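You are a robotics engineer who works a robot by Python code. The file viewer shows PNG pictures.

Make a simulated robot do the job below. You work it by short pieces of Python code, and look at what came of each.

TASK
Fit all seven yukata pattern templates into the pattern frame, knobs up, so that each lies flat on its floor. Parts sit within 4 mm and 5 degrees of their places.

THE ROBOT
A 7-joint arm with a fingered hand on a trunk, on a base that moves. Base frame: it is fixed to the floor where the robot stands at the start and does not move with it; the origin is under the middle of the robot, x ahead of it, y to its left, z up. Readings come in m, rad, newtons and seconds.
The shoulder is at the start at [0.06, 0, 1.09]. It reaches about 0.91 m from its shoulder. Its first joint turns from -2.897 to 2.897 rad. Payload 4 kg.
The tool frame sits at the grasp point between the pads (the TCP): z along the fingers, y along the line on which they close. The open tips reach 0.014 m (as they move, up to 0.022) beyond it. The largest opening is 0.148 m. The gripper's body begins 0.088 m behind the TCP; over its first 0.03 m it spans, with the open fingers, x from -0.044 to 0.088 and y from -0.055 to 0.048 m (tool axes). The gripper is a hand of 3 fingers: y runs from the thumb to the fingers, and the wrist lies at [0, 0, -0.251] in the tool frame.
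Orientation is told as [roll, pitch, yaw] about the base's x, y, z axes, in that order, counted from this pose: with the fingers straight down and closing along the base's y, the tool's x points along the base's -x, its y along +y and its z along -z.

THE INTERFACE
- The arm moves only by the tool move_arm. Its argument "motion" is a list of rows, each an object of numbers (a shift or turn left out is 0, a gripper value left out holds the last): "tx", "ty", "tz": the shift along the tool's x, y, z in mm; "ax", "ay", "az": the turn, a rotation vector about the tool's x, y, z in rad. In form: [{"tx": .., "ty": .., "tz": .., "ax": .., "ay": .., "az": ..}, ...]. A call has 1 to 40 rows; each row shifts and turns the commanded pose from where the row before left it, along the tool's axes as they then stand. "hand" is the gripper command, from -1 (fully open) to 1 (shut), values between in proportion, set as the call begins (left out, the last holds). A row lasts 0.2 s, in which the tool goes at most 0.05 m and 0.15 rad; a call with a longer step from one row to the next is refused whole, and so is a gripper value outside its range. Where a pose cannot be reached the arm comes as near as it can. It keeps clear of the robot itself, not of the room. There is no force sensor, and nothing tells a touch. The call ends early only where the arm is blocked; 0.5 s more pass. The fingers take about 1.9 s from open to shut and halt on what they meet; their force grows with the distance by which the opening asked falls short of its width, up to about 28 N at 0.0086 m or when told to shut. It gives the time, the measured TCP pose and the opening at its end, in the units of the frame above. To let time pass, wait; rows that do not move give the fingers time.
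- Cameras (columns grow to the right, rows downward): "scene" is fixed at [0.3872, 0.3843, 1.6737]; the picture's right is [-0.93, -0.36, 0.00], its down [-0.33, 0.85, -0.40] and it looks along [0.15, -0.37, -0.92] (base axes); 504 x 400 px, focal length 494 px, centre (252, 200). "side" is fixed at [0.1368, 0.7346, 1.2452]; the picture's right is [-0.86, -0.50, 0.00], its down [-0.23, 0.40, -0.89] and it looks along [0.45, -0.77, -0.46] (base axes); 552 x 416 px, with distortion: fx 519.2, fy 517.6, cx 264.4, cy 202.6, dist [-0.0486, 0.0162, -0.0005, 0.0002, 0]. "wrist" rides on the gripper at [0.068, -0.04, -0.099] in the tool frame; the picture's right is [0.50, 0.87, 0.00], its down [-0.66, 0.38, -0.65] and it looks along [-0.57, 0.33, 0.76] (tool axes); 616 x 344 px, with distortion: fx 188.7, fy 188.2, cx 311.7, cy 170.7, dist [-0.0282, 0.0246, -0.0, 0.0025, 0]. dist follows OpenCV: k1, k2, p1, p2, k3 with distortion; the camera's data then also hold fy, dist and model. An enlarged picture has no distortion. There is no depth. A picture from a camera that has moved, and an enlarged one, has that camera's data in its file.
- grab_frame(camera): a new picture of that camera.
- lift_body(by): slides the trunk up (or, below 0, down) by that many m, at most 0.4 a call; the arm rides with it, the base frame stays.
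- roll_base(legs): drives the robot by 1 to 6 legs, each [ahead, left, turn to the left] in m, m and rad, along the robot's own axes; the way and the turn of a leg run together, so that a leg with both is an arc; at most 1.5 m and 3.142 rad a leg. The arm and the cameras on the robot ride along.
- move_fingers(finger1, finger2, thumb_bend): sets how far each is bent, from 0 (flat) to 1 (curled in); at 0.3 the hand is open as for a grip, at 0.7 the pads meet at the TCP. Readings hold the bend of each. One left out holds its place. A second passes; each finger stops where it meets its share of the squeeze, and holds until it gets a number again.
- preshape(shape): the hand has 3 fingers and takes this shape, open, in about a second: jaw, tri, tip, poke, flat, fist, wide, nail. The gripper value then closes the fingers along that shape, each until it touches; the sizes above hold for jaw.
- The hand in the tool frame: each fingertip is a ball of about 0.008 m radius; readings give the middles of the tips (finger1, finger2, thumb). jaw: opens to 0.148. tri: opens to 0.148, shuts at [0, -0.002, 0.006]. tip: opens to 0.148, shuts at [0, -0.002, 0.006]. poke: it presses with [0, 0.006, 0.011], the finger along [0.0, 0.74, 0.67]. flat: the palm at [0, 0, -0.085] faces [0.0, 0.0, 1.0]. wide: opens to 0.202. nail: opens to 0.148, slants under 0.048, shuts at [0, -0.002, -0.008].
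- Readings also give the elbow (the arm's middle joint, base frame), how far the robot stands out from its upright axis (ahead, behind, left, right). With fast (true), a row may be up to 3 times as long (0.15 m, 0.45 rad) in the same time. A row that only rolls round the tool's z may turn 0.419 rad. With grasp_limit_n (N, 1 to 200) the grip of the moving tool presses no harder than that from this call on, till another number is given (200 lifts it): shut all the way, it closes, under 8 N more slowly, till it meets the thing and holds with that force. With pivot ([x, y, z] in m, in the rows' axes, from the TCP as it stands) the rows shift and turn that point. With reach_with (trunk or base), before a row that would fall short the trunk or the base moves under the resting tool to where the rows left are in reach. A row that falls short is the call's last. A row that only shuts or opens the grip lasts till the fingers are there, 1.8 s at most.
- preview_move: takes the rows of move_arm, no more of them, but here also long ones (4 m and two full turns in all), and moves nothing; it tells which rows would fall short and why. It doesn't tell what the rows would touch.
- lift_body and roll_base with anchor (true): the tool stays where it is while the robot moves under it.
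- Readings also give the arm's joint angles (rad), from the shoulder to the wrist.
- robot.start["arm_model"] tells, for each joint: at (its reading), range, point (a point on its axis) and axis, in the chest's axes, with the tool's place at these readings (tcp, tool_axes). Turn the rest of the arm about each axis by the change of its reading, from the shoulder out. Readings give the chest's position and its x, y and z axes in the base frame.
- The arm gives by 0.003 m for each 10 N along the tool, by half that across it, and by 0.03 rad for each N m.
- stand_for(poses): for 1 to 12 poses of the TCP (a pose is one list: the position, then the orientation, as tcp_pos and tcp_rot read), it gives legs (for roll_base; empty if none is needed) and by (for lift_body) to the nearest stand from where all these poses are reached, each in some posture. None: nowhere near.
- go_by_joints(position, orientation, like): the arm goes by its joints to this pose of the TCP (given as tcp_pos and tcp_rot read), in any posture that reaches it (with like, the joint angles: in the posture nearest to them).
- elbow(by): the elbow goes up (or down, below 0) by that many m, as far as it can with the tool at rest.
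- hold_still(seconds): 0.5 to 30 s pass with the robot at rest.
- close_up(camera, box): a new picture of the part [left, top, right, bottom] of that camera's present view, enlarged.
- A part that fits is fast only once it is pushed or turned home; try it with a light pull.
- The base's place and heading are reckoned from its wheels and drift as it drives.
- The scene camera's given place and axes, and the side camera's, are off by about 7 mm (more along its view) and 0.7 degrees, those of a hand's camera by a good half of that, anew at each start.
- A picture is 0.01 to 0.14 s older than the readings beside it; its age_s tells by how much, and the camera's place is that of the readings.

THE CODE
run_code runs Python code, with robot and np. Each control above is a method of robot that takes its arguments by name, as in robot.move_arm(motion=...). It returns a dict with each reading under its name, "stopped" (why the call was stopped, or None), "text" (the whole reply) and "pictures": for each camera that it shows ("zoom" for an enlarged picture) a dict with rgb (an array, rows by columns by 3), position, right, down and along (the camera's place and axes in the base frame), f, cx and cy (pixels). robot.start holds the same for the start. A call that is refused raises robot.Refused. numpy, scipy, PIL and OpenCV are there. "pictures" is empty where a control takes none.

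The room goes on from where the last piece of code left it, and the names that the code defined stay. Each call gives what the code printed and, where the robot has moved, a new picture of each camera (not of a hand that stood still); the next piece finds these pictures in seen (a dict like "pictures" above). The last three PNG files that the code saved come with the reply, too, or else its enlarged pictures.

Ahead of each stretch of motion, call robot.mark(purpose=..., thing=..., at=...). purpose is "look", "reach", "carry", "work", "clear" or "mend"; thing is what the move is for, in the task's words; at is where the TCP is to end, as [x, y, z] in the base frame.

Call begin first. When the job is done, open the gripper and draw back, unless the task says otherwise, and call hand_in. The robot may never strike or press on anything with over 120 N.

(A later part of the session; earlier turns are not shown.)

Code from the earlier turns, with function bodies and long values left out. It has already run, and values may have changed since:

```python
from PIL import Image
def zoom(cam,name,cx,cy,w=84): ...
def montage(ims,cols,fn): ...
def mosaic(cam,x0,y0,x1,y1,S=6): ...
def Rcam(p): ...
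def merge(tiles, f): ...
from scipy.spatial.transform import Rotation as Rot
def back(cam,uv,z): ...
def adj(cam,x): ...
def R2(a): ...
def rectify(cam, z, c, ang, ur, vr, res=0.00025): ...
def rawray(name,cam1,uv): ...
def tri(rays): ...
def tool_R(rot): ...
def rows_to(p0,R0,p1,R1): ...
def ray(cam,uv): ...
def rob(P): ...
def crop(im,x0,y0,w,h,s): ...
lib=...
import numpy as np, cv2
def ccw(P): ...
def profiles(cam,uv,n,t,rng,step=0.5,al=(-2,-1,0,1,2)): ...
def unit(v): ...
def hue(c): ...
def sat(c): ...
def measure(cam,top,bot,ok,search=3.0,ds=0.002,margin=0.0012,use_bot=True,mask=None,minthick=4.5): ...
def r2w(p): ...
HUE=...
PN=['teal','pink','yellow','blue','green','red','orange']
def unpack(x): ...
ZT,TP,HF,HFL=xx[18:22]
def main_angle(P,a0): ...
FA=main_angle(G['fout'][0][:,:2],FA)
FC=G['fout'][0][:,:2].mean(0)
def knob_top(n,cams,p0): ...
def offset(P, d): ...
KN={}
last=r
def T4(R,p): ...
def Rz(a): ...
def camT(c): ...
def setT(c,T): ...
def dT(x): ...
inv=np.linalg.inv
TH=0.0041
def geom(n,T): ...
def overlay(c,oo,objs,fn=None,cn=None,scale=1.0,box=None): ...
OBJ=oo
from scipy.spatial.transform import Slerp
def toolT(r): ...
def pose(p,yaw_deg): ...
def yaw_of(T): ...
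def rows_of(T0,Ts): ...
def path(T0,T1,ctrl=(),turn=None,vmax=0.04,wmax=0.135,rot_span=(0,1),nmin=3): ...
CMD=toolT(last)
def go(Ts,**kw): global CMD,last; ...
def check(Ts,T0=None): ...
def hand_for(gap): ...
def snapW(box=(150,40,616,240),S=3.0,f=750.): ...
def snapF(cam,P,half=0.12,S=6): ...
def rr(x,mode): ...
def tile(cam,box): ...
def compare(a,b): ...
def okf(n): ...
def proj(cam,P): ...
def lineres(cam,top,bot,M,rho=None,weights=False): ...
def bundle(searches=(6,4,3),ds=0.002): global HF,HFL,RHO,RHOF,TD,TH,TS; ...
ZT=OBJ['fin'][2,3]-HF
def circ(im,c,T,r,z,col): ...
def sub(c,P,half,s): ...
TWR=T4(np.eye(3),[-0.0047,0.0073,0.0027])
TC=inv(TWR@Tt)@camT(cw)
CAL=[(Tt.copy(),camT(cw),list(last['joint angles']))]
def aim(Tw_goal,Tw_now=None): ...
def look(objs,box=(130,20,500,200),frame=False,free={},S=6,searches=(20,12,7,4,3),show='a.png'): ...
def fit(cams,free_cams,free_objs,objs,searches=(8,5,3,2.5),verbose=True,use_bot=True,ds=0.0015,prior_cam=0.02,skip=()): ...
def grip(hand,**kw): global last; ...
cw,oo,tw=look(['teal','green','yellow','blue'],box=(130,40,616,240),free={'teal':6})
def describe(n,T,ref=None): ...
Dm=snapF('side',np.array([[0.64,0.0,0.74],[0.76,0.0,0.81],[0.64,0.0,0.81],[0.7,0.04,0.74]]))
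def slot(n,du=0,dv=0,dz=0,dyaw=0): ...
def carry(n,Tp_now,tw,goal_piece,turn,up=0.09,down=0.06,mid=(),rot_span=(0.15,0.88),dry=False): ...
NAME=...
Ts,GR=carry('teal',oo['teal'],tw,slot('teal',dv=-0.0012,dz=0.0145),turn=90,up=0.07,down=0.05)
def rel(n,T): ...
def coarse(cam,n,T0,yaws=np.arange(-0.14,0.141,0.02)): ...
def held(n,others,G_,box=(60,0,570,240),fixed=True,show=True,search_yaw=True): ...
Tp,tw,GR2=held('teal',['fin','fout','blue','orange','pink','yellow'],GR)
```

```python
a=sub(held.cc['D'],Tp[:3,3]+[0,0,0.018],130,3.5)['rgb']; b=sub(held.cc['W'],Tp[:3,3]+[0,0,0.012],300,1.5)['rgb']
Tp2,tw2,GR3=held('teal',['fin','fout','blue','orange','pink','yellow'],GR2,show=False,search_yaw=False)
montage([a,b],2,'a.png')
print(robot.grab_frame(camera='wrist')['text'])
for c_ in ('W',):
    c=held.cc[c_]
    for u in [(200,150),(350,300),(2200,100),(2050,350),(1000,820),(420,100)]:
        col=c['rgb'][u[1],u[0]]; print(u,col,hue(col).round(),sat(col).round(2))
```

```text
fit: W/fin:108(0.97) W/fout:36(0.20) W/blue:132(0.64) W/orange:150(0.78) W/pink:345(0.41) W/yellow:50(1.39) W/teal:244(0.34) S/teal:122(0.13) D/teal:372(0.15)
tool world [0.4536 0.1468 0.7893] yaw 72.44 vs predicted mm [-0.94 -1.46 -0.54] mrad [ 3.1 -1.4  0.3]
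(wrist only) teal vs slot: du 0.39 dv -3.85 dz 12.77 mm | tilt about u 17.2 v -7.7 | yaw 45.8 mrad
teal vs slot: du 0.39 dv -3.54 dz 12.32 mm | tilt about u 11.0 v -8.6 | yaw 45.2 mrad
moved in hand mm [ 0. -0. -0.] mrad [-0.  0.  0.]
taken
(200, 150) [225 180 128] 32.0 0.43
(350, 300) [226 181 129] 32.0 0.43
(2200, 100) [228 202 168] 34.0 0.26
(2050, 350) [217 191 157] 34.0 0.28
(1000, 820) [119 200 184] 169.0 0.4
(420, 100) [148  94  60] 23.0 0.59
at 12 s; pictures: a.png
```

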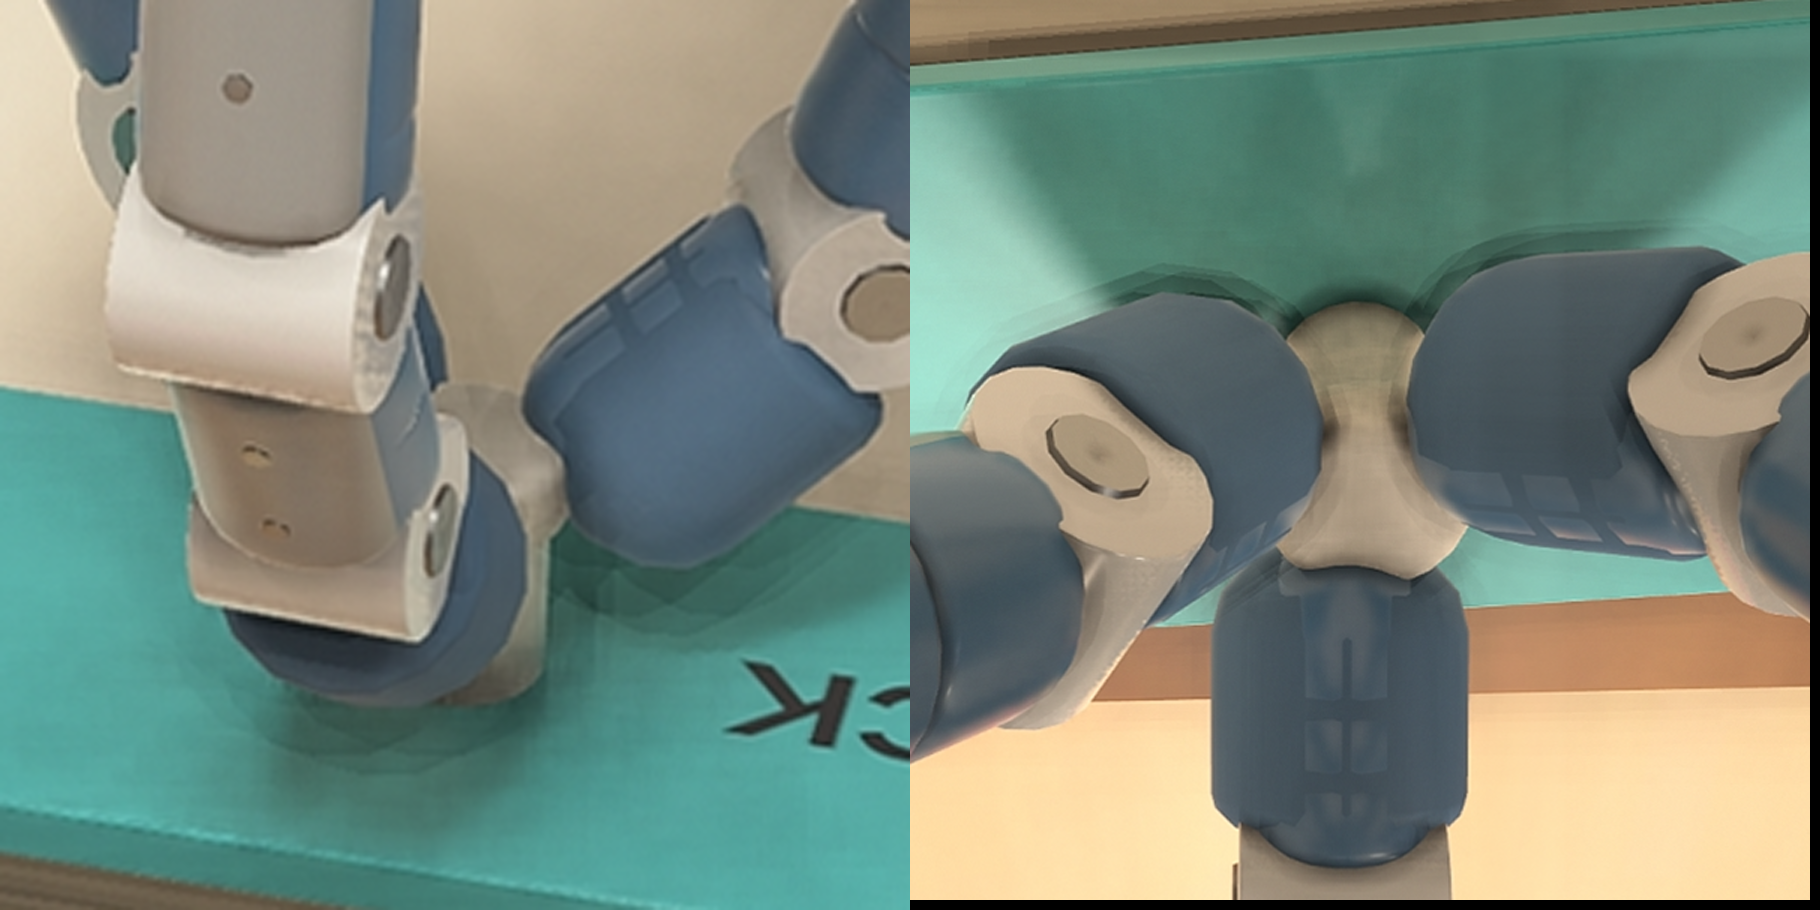

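```python
HUE['fin']=HUE['fout']=(21,8,0.3)
OTH=['fin','fout','blue','orange','pink']
def nudge(n,Tp,tw,goals,rows=3,purpose='carry'):
    """goals: list of (template pose, rows)"""
    G_=inv(tw)@Tp; Ts=[]; T0=CMD
    for g,m in goals:
        T1=aim(g@inv(G_),tw); sl=Slerp([0,1],Rot.from_matrix([T0[:3,:3],T1[:3,:3]]))
        for i in range(1,m+1):
            s=i/m; Ts.append(T4(sl(s).as_matrix(),T0[:3,3]*(1-s)+T1[:3,3]*s))
        T0=T1
    robot.mark(purpose=purpose,thing=NAME[n],at=T1[:3,3].tolist())
    return go(Ts)
nudge('teal',Tp2,tw2,[(slot('teal',dv=-0.0012,dz=0.0092),2)])
Tp,tw,GR=held('teal',OTH,GR3)
```

```text
rows 2 stopped None tcp [0.4572, 0.1435, 0.7836] [-0.003, 0.017, 1.217] err mm [-0.03  0.42 -1.43] err mrad [-2.8 -0.4  1.5]
gap 0.0127 tips [[0.0133, 0.0069, 0.0051], [-0.0099, 0.0067, 0.005], [-0.0007, -0.0111, 0.0049]] q [-0.265, 0.62, 0.131, 2.306, -0.379, 0.246, -2.049] chest [0.0916, 0.0249, 1.0888] t 12.5
fit: W/fin:109(0.89) W/fout:38(0.21) W/blue:126(0.53) W/orange:133(0.59) W/pink:327(0.32) W/teal:240(0.36) S/teal:121(0.18) D/teal:369(0.17)
tool world [0.4532 0.1497 0.7858] yaw 69.83 vs predicted mm [ 0.68 -1.13 -0.47] mrad [ 2.2 -0.3  1.8]
(wrist only) teal vs slot: du 0.35 dv -1.03 dz 9.10 mm | tilt about u -0.1 v -4.3 | yaw 2.1 mrad
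teal vs slot: du 0.42 dv -0.92 dz 8.94 mm | tilt about u -5.9 v -4.9 | yaw 2.2 mrad
moved in hand mm [-0.09  0.06  0.04] mrad [-1.2 -4.   2.5]
at 12 s; pictures: scene, wrist, side, a.png, b.png
```

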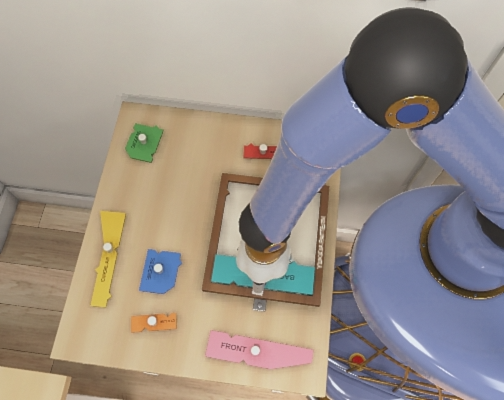

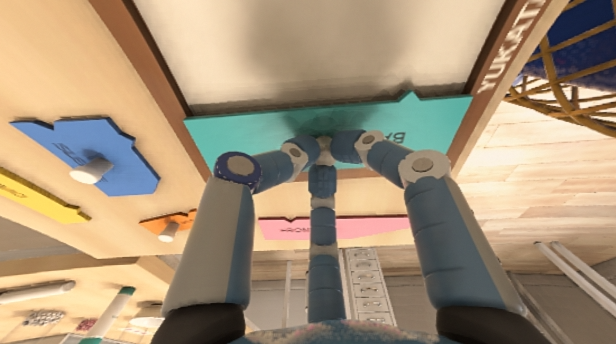

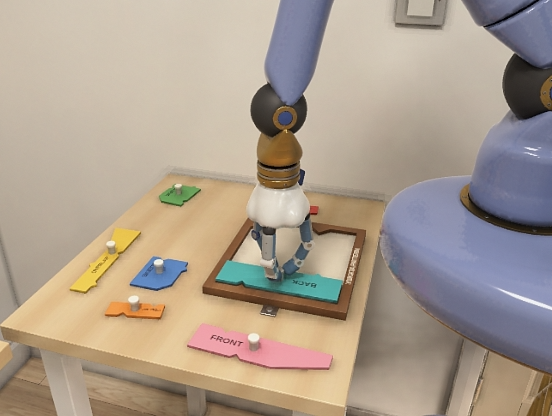

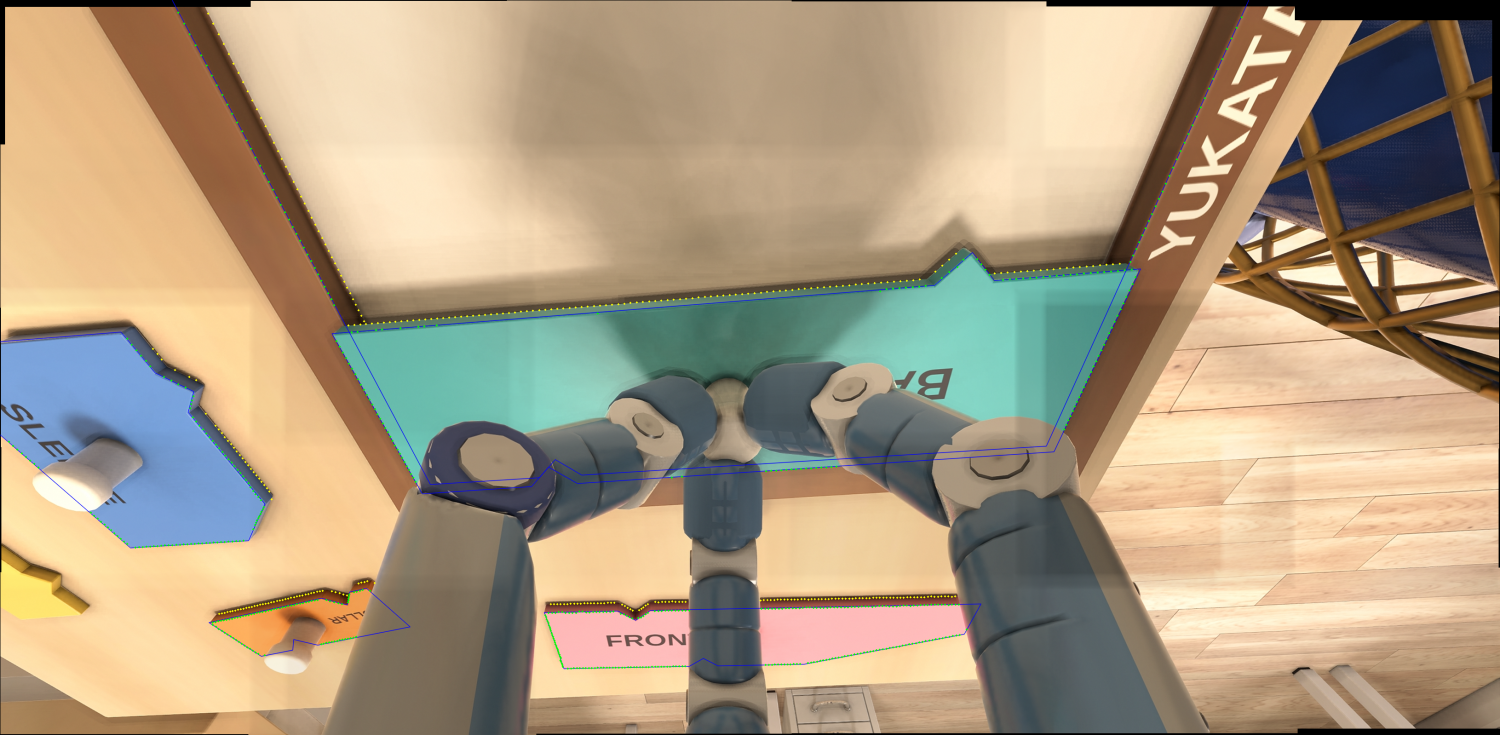

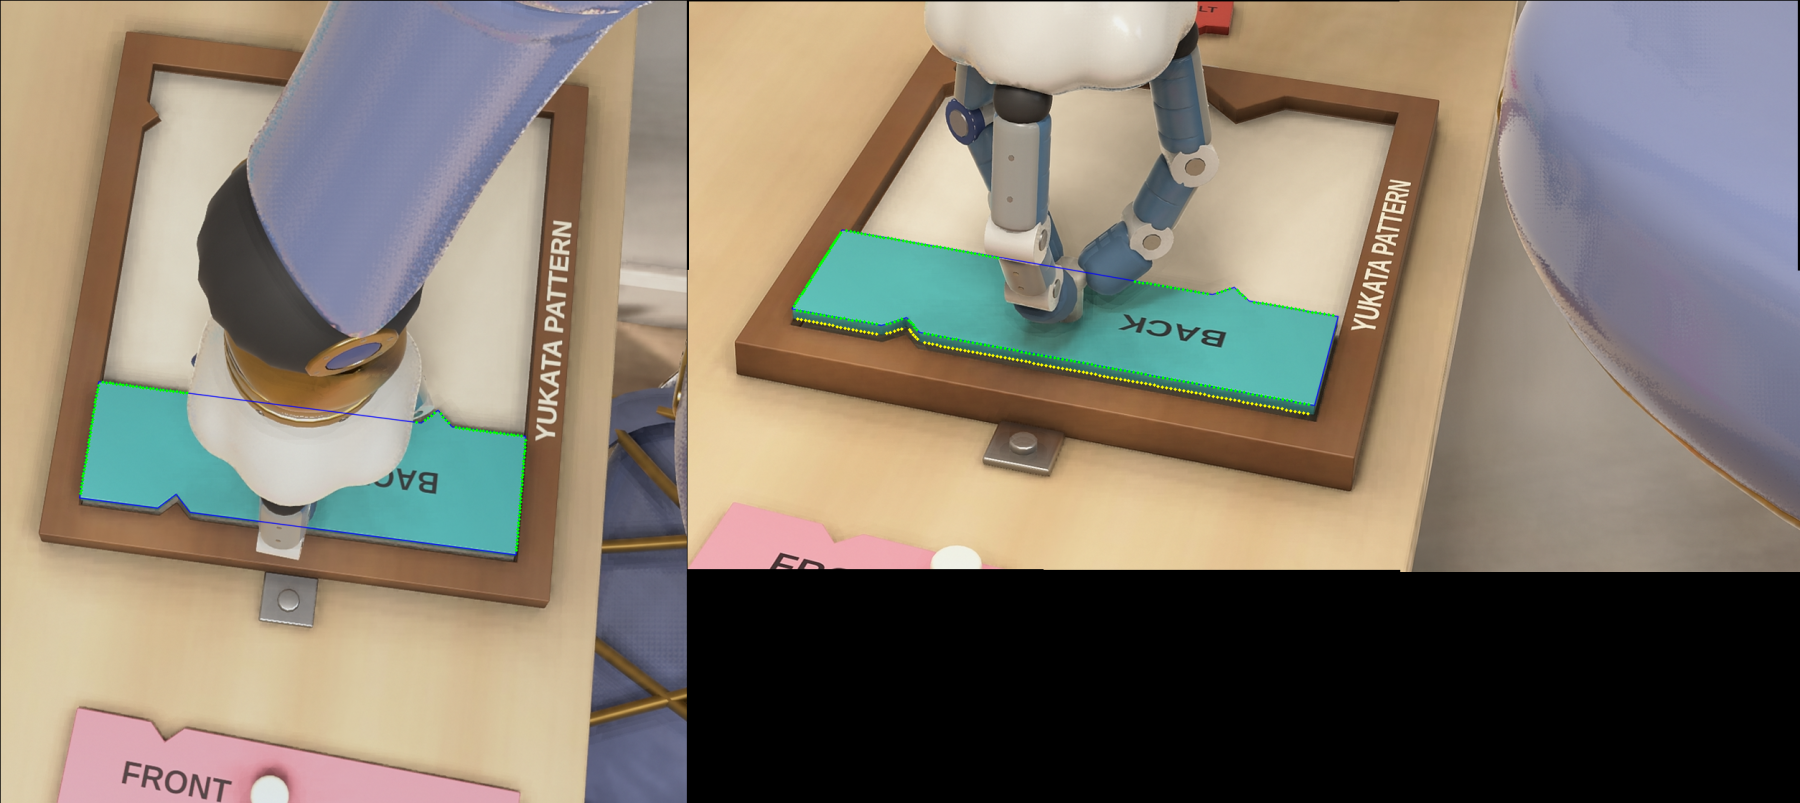

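```python
src=lib[lib.index('def measure'):lib.index('def lineres')]
src=src.replace("if dep.min()<0.02: continue","okd=dep>0.04\n        if not okd.any(): continue\n        Pt=Pt[okd];Pb=Pb[okd];fr=fr[okd]")
exec(src)
nudge('teal',Tp,tw,[(slot('teal',du=-0.0001,dv=-0.001,dz=0.008),1),(slot('teal',du=-0.0001,dv=-0.0008,dz=0.001),3),(slot('teal',dv=0.0004,dz=-0.0002),2)])
Tp,tw,GR=held('teal',OTH,GR,search_yaw=False)
```

```text
rows 6 stopped None tcp [0.4582, 0.1441, 0.7763] [0.004, 0.011, 1.217] err mm [ 1.56 -0.06  0.42] err mrad [ 0.7 -2.1  3.6]
gap 0.0121 tips [[0.0133, 0.0069, 0.0051], [-0.0099, 0.0067, 0.005], [-0.0007, -0.0111, 0.0049]] q [-0.283, 0.649, 0.108, 2.3, -0.34, 0.216, -2.087] chest [0.093, 0.0245, 1.0903] t 13.9
fit: W/fin:205(2.34) W/fout:211(0.14) W/blue:117(0.90) W/orange:139(0.74) W/pink:327(0.48) W/teal:235(0.17) S/teal:119(0.59) D/teal:120(0.05)
tool world [0.452  0.1506 0.7779] yaw 69.79 vs predicted mm [-1.5  -0.79 -1.09] mrad [ 2.4 -2.5  1.1]
(wrist only) teal vs slot: du -0.36 dv 0.39 dz 1.18 mm | tilt about u -0.2 v -0.2 | yaw -0.4 mrad
teal vs slot: du -0.36 dv 0.42 dz 1.15 mm | tilt about u 0.9 v -0.0 | yaw -0.4 mrad
moved in hand mm [ 0.15 -0.05  0.13] mrad [-1.8  4.6 -1.8]
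at 14 s; pictures: scene, wrist, side, a.png, b.png
```

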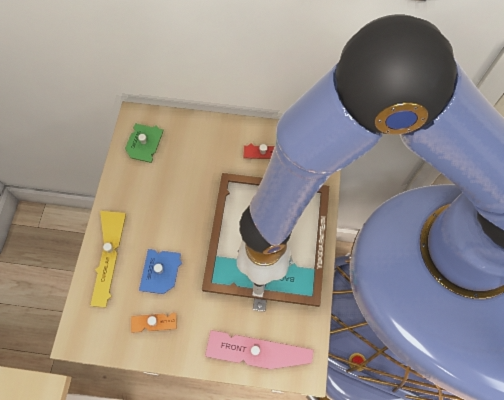

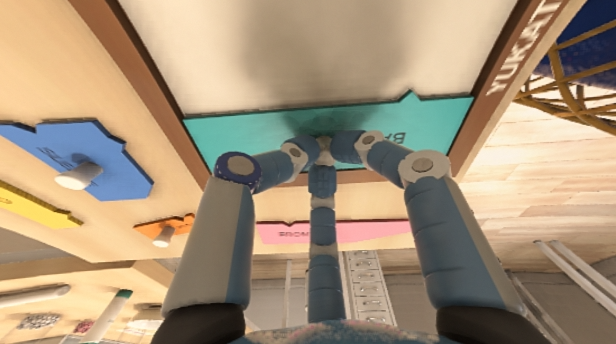

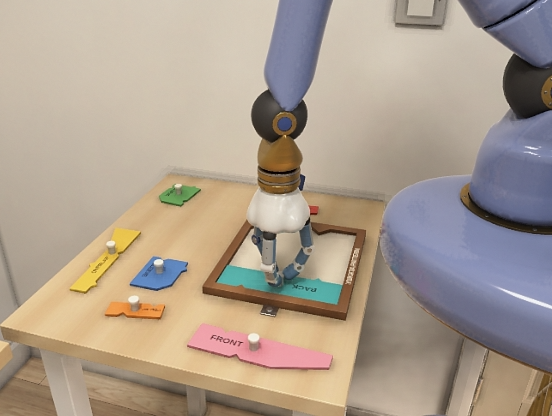

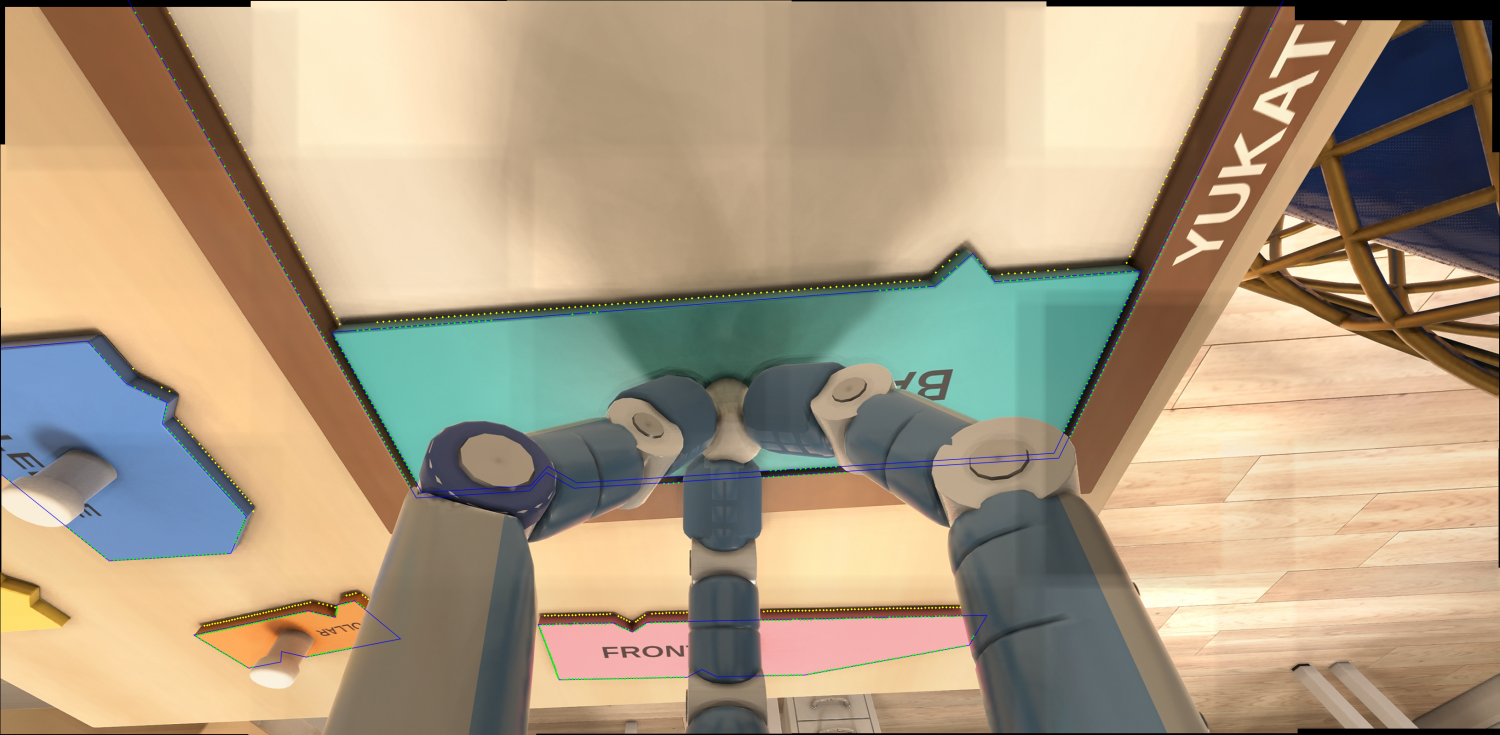

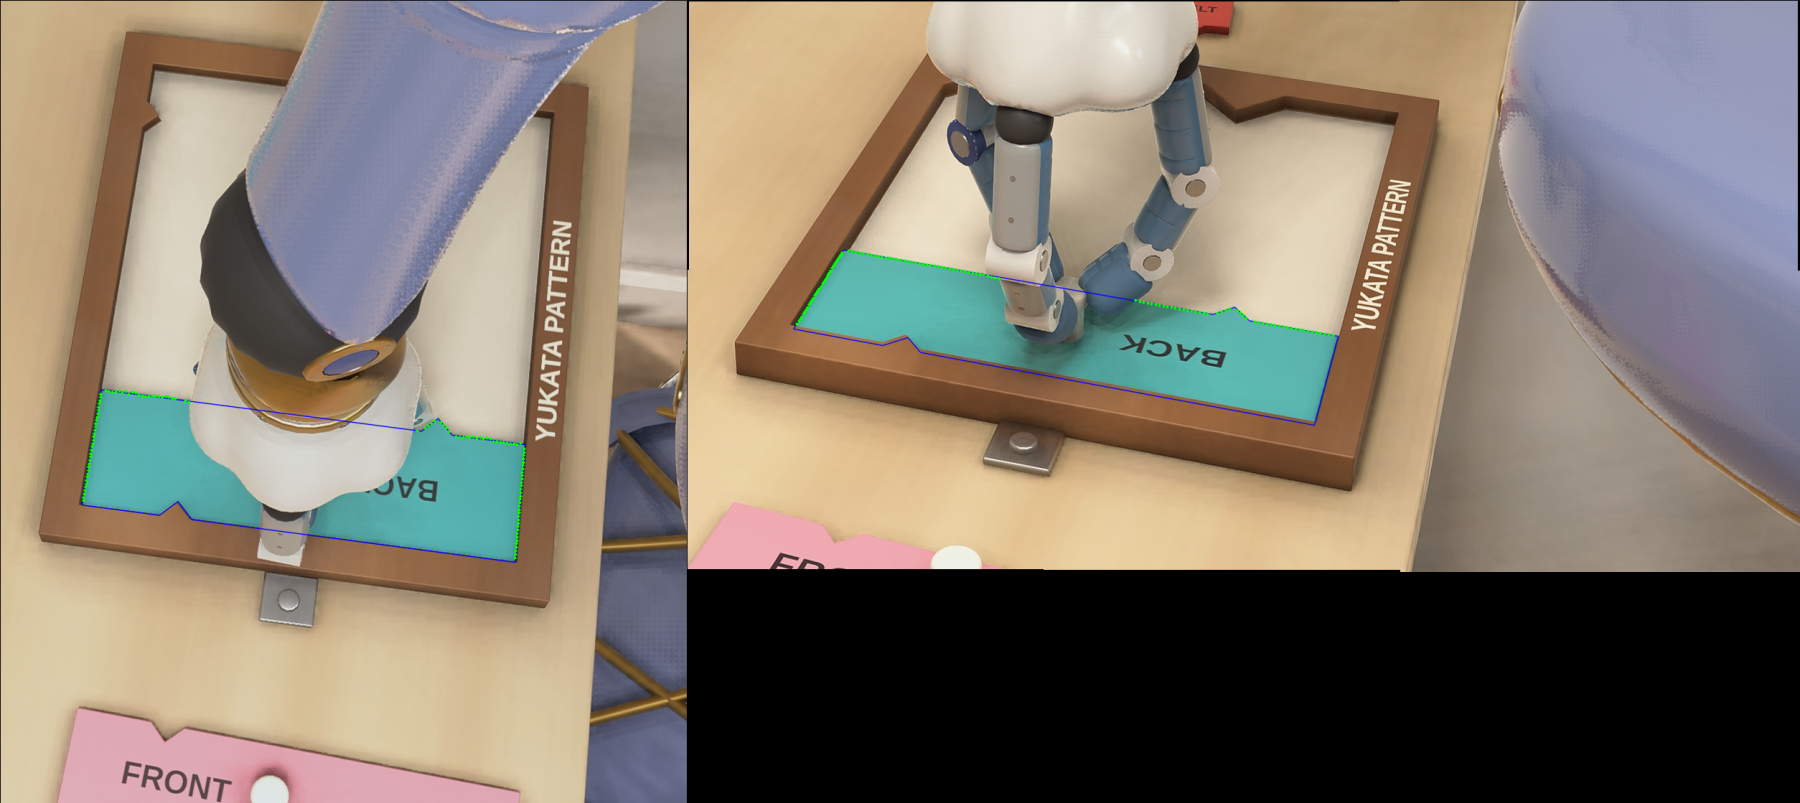

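```python
FLO=0.00115
def slot(n,du=0,dv=0,dz=0,dyaw=0):
    T=OBJ['fin']@T4(Rz(dyaw),[KN[n][0]+du,KN[n][1]+dv,0]); T[2,3]=ZT+HFL+FLO+TH+dz; return T
robot.mark(purpose='clear',thing=NAME['teal'],at=CMD[:3,3].tolist())
r=grip(hand_for(0.036))
Tp,tw,_=held('teal',OTH,GR,search_yaw=False,show=False)
print('true-CMD',(tw[:3,3]-CMD[:3,3])*1000)
```

```text
gap 0.0349 tips [[0.0221, 0.0135, 0.0057], [-0.0219, 0.0131, 0.0047], [0.0001, -0.026, 0.0057]] bend [0.6, 0.61, 0.61] tcp [0.4581, 0.1461, 0.7745] [0.004, 0.011, 1.217] t 15.4 None
fit: W/fin:219(2.46) W/fout:210(0.12) W/blue:118(0.98) W/orange:89(0.73) W/pink:354(0.54) W/teal:257(0.14) S/teal:115(0.62) D/teal:111(0.04)
tool world [0.4524 0.1508 0.7768] yaw 69.79 vs predicted mm [-1.05 -2.59 -0.35] mrad [ 2.2 -1.7  1.1]
(wrist only) teal vs slot: du -0.32 dv 0.39 dz 0.04 mm | tilt about u 0.4 v 0.3 | yaw -0.3 mrad
teal vs slot: du -0.36 dv 0.42 dz 0.01 mm | tilt about u 1.1 v 0.0 | yaw -0.6 mrad
moved in hand mm [-0.38 -0.1   1.07] mrad [ 0.3 -0.8 -0.3]
true-CMD [-4.2809  6.6565  0.9702]
at 15 s; pictures: scene, wrist, side, 424_zoom.png, 425_zoom.png, 426_zoom.png
```

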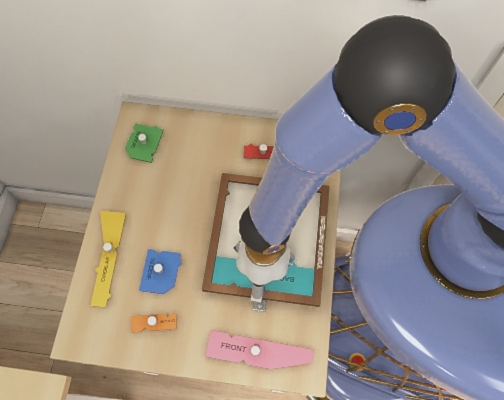

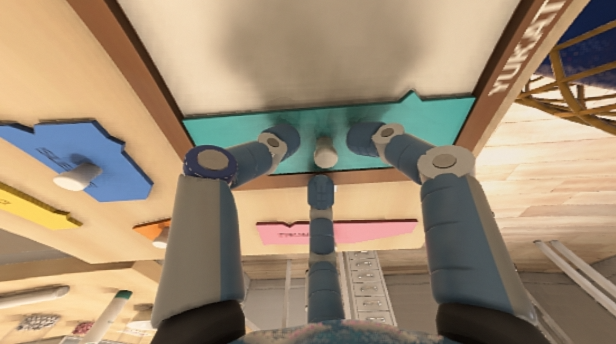

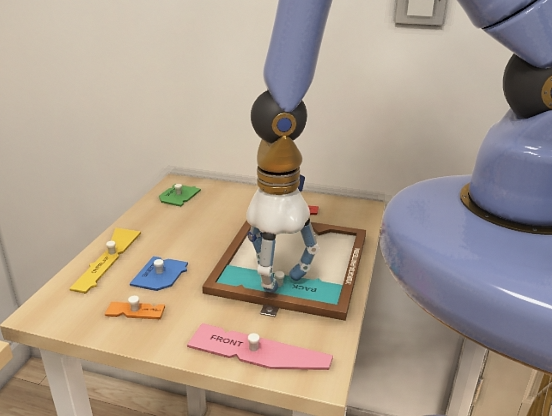

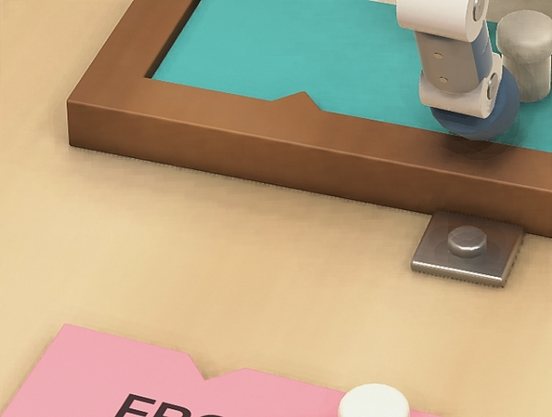

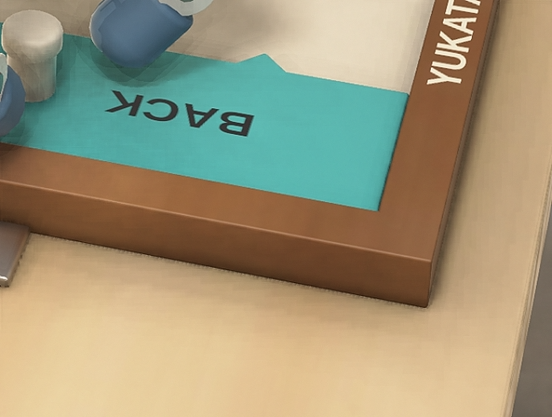

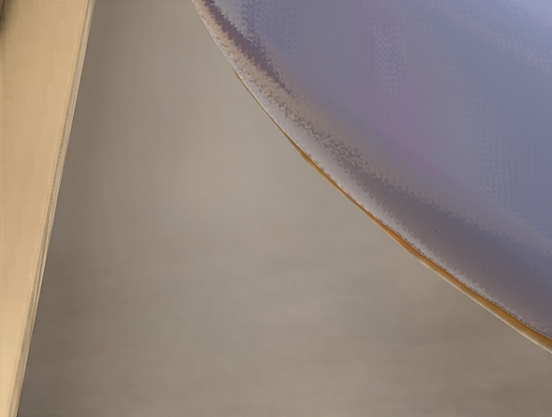

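```python
def clearance(Ts,off,gap,skip=()):
    """least distance of the fingers (capsules) from every knob and from the rim plane, along a path"""
    Ts=[CMD]+list(Ts); worst=(9,None,None); r0=gap/2+0.0092
    for i in range(len(Ts)-1):
        for s in (0.25,0.5,0.75,1):
            p=Ts[i][:3,3]*(1-s)+Ts[i+1][:3,3]*s+off; R=Ts[i+1][:3,:3]
            pts=np.array([p+R@[np.cos(a)*(r0+d),np.sin(a)*(r0+d),0.004-d] for a in np.radians([30,150,270]) for d in (0,0.005,0.01,0.015)])
            for n in PN:
                if n in skip: continue
                k=OBJ[n][:3,3]; dr=np.linalg.norm(pts[:,:2]-k[:2],axis=1)-0.008; dz=pts[:,2]-(k[2]+0.02)
                d=(np.hypot(np.maximum(dr,0),np.maximum(dz,0))-0.0103).min()
                if d<worst[0]: worst=(d,n,i)
    print('least finger-knob clearance mm',round(worst[0]*1000,1),worst[1:])
    return worst[0]
def reach(n,yaw,tw,turn=None,hg=0.0165,extra=(0,0,0),up=0.06,down=0.07,mid=(),rot_span=(0.15,0.85),gap=0.036,dry=False):
    goal=pose(OBJ[n][:3,3]+[0,0,hg],yaw); T1=aim(goal,tw); T1[:3,3]+=extra
    p0=CMD[:3,3];p1=T1[:3,3]
    Ts=path(CMD,T1,ctrl=[p0+[0,0,up*0.6],p0+[0,0,up],*mid,p1+[0,0,down],p1+[0,0,down*0.55]],turn=turn,rot_span=rot_span,vmax=0.033)
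    print('z',np.round([T[2,3] for T in Ts],3)); print('yaw',np.round([yaw_of(T) for T in Ts]))
    cl=clearance(Ts,tw[:3,3]-p0,gap)
    pv=robot.preview_move(motion=rows_of(CMD,Ts))['text']; print(pv.split('\n')[0])
    if dry or cl<0.003 or not pv.startswith('every row'): return None
    robot.mark(purpose='reach',thing=NAME[n],at=p1.tolist())
    go(Ts); return goal
goal=reach('pink',71,tw,hg=0.017)
def at_knob(n,others,goal,box=(100,20,540,240)):
    cw,oo,tw=look(others+[n],box=box,searches=(30,18,10,6,4))
    CAL.append((toolT(last),camT(cw),list(last['joint angles'])))
    print('tool - knob mm',np.round((tw[:3,3]-OBJ[n][:3,3])*1000,2),'true-CMD',np.round((tw[:3,3]-CMD[:3,3])*1000,2),'tilt mrad',np.round(tw[:2,2]*1000,1))
    return tw
if goal is not None: tw=at_knob('pink',['orange','fout'],goal,box=(0,0,540,240))
```

```text
z [0.785 0.805 0.819 0.822 0.82  0.811 0.792 0.772 0.764]
yaw [70. 70. 70. 70. 70. 71. 71. 71. 71.]
least finger-knob clearance mm 7.3 ('teal', 0)
every row is in reach
rows 9 stopped None tcp [0.4204, 0.2791, 0.7623] [0.004, 0.007, 1.235] err mm [ 1.08  1.56 -1.83] err mrad [-2.3  2.3  0.5]
gap 0.0351 tips [[0.0221, 0.0135, 0.0057], [-0.0219, 0.0131, 0.0047], [0.0001, -0.026, 0.0057]] q [-0.642, 0.738, 0.134, 2.145, -0.319, 0.286, -1.756] chest [0.093, 0.0246, 1.0902] t 17.5
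fit: W/orange:107(1.04) W/pink:259(0.57)
tool world [0.4156 0.2849 0.7643] yaw 70.75 vs predicted mm [-0.07 -1.47 -0.7 ] mrad [-3.4 -1.1 -0.1]
tool - knob mm [ 0.59  0.74 16.2 ] true-CMD [-3.69  7.4   0.17] tilt mrad [-5.  -8.7]
at 18 s; pictures: scene, wrist, side, a.png
```

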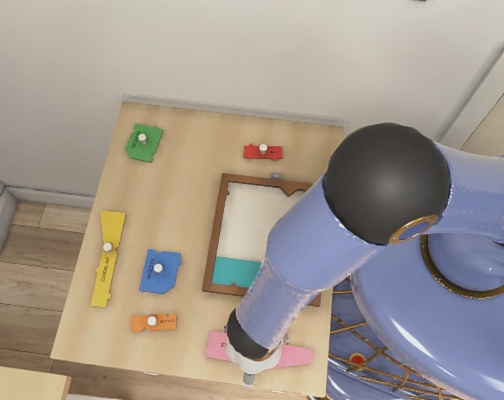

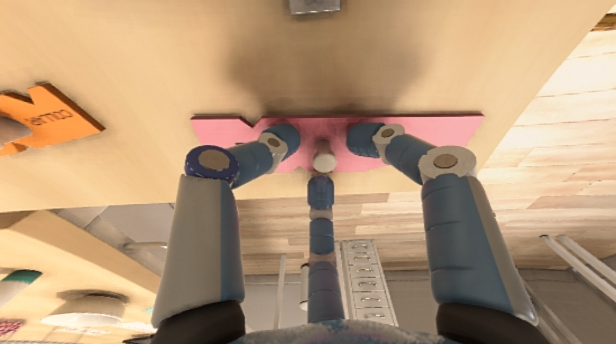

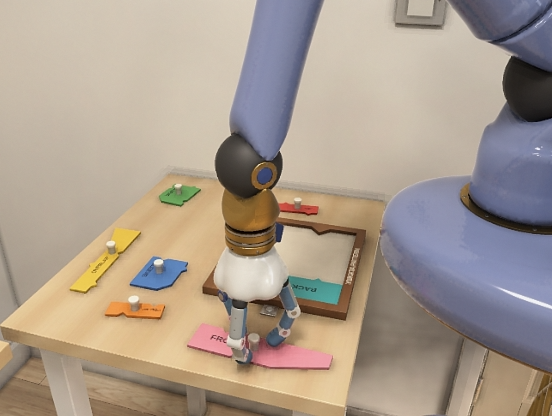

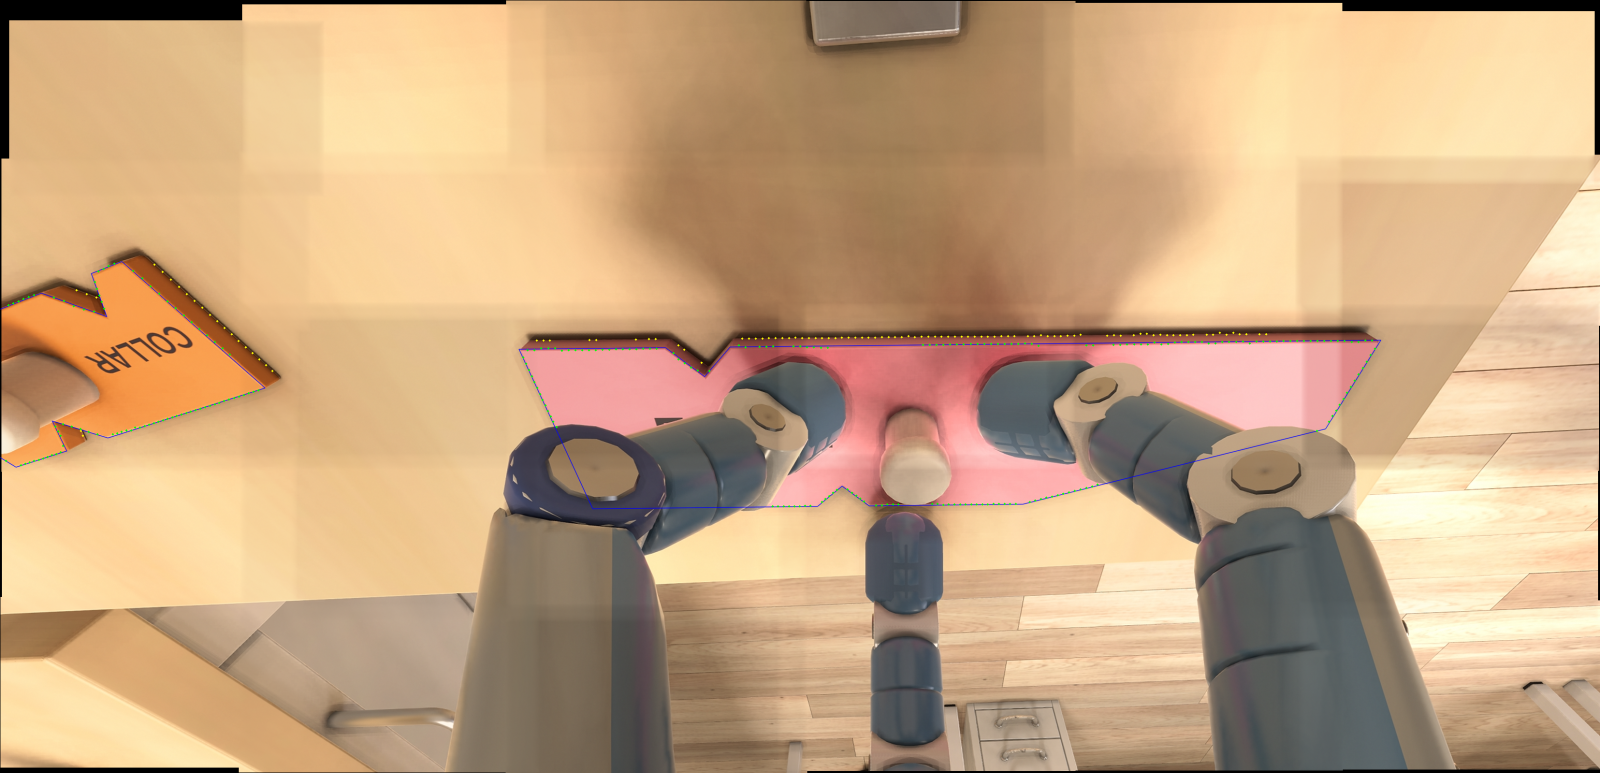

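```python
def close_on(n,others,tw,force=10,box=(100,20,540,240)):
    grip(1,grasp_limit_n=force)
    Wm=snapW(box=box,S=6,f=1130.)
    cam=setT(Wm,tw@TC); T0=OBJ[n].copy()
    OBJ[n]=coarse(cam,n,T0)
    cc,oo=fit(dict(W=cam),[],{n:6},[n],searches=(20,12,7,4))
    describe(n,oo[n],T0); OBJ[n]=oo[n]
    print('in tool mm',np.round((inv(tw)@oo[n])[:3,3]*1000,2))
    overlay(cc['W'],oo,[n],'a.png','W',scale=1300/Wm['rgb'].shape[1])
    return oo[n]
Tp=close_on('pink',[],tw)
```

```text
gap 0.011 tips [[0.0128, 0.0067, 0.006], [-0.0115, 0.006, 0.0054], [0.0001, -0.0117, 0.0047]] bend [0.67, 0.67, 0.67] tcp [0.4205, 0.2788, 0.7622] [0.004, 0.007, 1.235] t 19.0 None
fit: W/pink:270(0.44)
pink shift mm [0.33 0.83 0.49] rot mrad [-15.4   2.   -0. ]
in tool mm [-0.15  0.24 15.71]
at 19 s; pictures: scene, wrist, side, a.png
```

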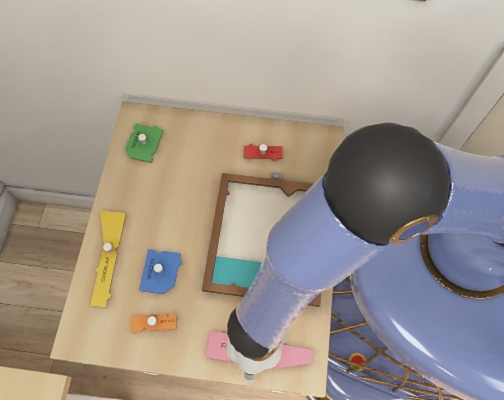

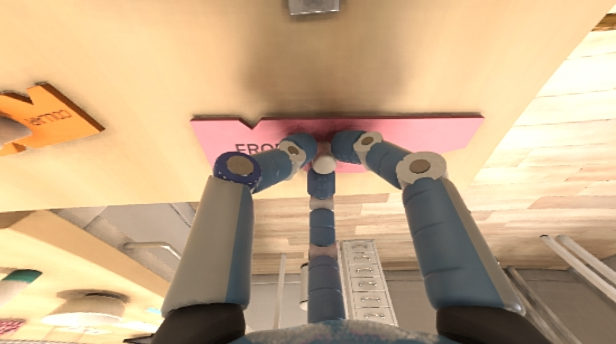

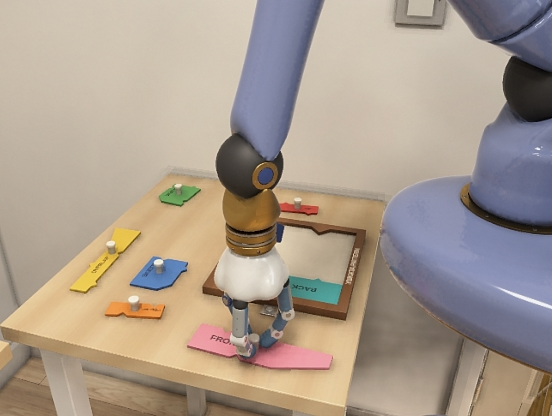

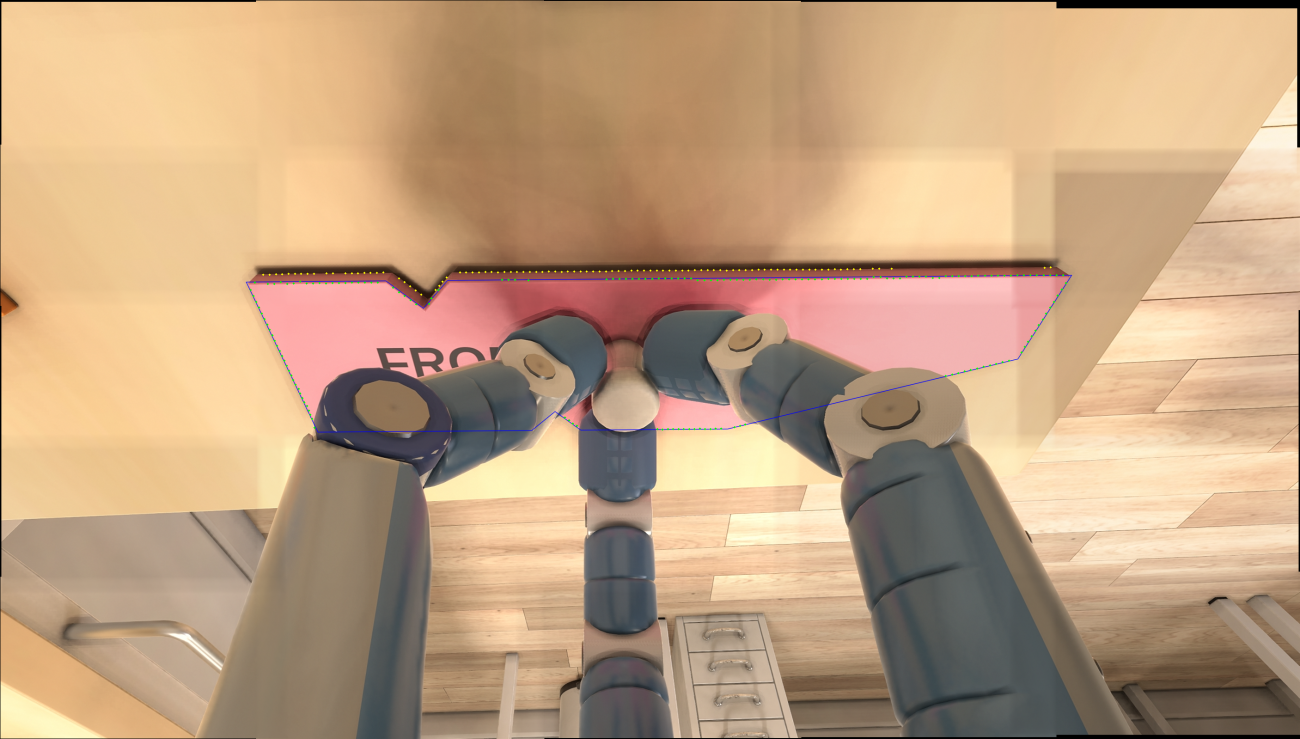

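```python
def flat(T):
    return T4(Rz(np.arctan2(T[1,0],T[0,0])),T[:3,3])
def piece_clear(n,Ts,tw,G_):
    off=tw[:3,3]-CMD[:3,3]; Ts=[CMD]+list(Ts); worst=(9,None,None); rim=[]
    for i in range(len(Ts)-1):
        sl=Slerp([0,1],Rot.from_matrix([Ts[i][:3,:3],Ts[i+1][:3,:3]]))
        for s in (0.25,0.5,0.75,1):
            T=T4(sl(s).as_matrix(),Ts[i][:3,3]*(1-s)+Ts[i+1][:3,3]*s+off)@G_
            top,bot=geom(n,T); P=(bot[:,:2]*1000).astype(np.float32); zb=T[2,3]-TH
            for m in PN:
                if m==n: continue
                k=OBJ[m][:3,3]; dr=max(-cv2.pointPolygonTest(P,(k[0]*1000,k[1]*1000),True)/1000-0.008,0); dz=max(zb-k[2]-0.02,0)
                d=np.hypot(dr,dz)
                if d<worst[0]: worst=(d,m,i)
    print('least template-knob clearance mm',round(worst[0]*1000,1),worst[1:]); return worst[0]
def carry(n,Tp_now,tw,goal_piece,turn,up=0.07,down=0.05,mid=(),rot_span=(0.15,0.88),dry=False,extra=(0,0,0)):
    G_=inv(tw)@Tp_now; goal=goal_piece@inv(G_); T1=aim(goal,tw); T1[:3,3]+=extra
    p0=CMD[:3,3];p1=T1[:3,3]
    Ts=path(CMD,T1,ctrl=[p0+[0,0,up*0.6],p0+[0,0,up],*mid,p1+[0,0,down],p1+[0,0,down*0.55]],turn=turn,rot_span=rot_span,vmax=0.03,wmax=0.145)
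    print('z',np.round([T[2,3] for T in Ts],3)); print('yaw',np.round([yaw_of(T) for T in Ts]))
    c1=piece_clear(n,Ts,tw,G_); c2=clearance(Ts,tw[:3,3]-p0,0.013,skip=[n])
    pv=robot.preview_move(motion=rows_of(CMD,Ts))['text']; print(pv.split('\n')[0])
    if dry or c1<0.006 or c2<0.003 or not pv.startswith('every row'): return None,G_
    robot.mark(purpose='carry',thing=NAME[n],at=T1[:3,3].tolist())
    go(Ts); return Ts,G_
Ts,GR=carry('pink',flat(Tp),tw,slot('pink',du=-0.0002,dv=-0.001,dz=0.0135),turn=-177,up=0.07,down=0.05,mid=[(0.48,0.2,0.83)],extra=(0.0006,0.0008,-0.0008))
if Ts is not None: Tp,tw,GR=held('pink',['fin','fout','teal','red','green'],GR)
```

```text
z [0.773 0.795 0.804 0.81  0.814 0.817 0.82  0.822 0.823 0.824 0.825 0.826 0.826 0.826 0.826 0.826 0.825 0.825 0.823 0.822 0.82  0.818 0.815 0.811
 0.805 0.792 0.784]
yaw [  71.   71.   64.   56.   49.   41.   33.   26.   18.   11.    3.   -5.  -12.  -20.  -27.  -35.  -42.  -50.  -58.  -65.  -73.  -81.  -88.  -96.
 -104. -106. -106.]
least template-knob clearance mm 17.1 ('teal', 24)
least finger-knob clearance mm 24.2 ('teal', 26)
every row is in reach
rows 27 stopped None tcp [0.4589, 0.094, 0.783] [-0.002, 0.001, -1.857] err mm [-0.29  1.74 -1.45] err mrad [-1.6  5.3 -1.5]
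gap 0.0107 tips [[0.0113, 0.0068, 0.0059], [-0.0114, 0.0058, 0.0051], [-0.0002, -0.011, 0.005]] q [-0.522, 0.635, -0.323, 2.358, 0.838, 0.26, -0.279] chest [0.093, 0.0247, 1.0905] t 24.9
fit: W/fin:417(0.85) W/fout:279(0.12) W/teal:191(0.36) W/red:103(0.87) W/green:155(0.68) W/pink:318(0.31) S/pink:105(0.12) D/pink:346(0.18)
tool world [0.4548 0.1019 0.7851] yaw -106.33 vs predicted mm [ 0.63  0.55 -0.59] mrad [-2.3  1.1  1.2]
(wrist only) pink vs slot: du -2.45 dv 2.35 dz 15.24 mm | tilt about u -83.3 v -16.4 | yaw 34.4 mrad
pink vs slot: du 0.46 dv 1.11 dz 15.24 mm | tilt about u -34.9 v 26.5 | yaw 16.1 mrad
moved in hand mm [ 0.13 -0.71  2.05] mrad [-27.2  17.   16.7]
at 25 s; pictures: scene, wrist, side, a.png, b.png
```

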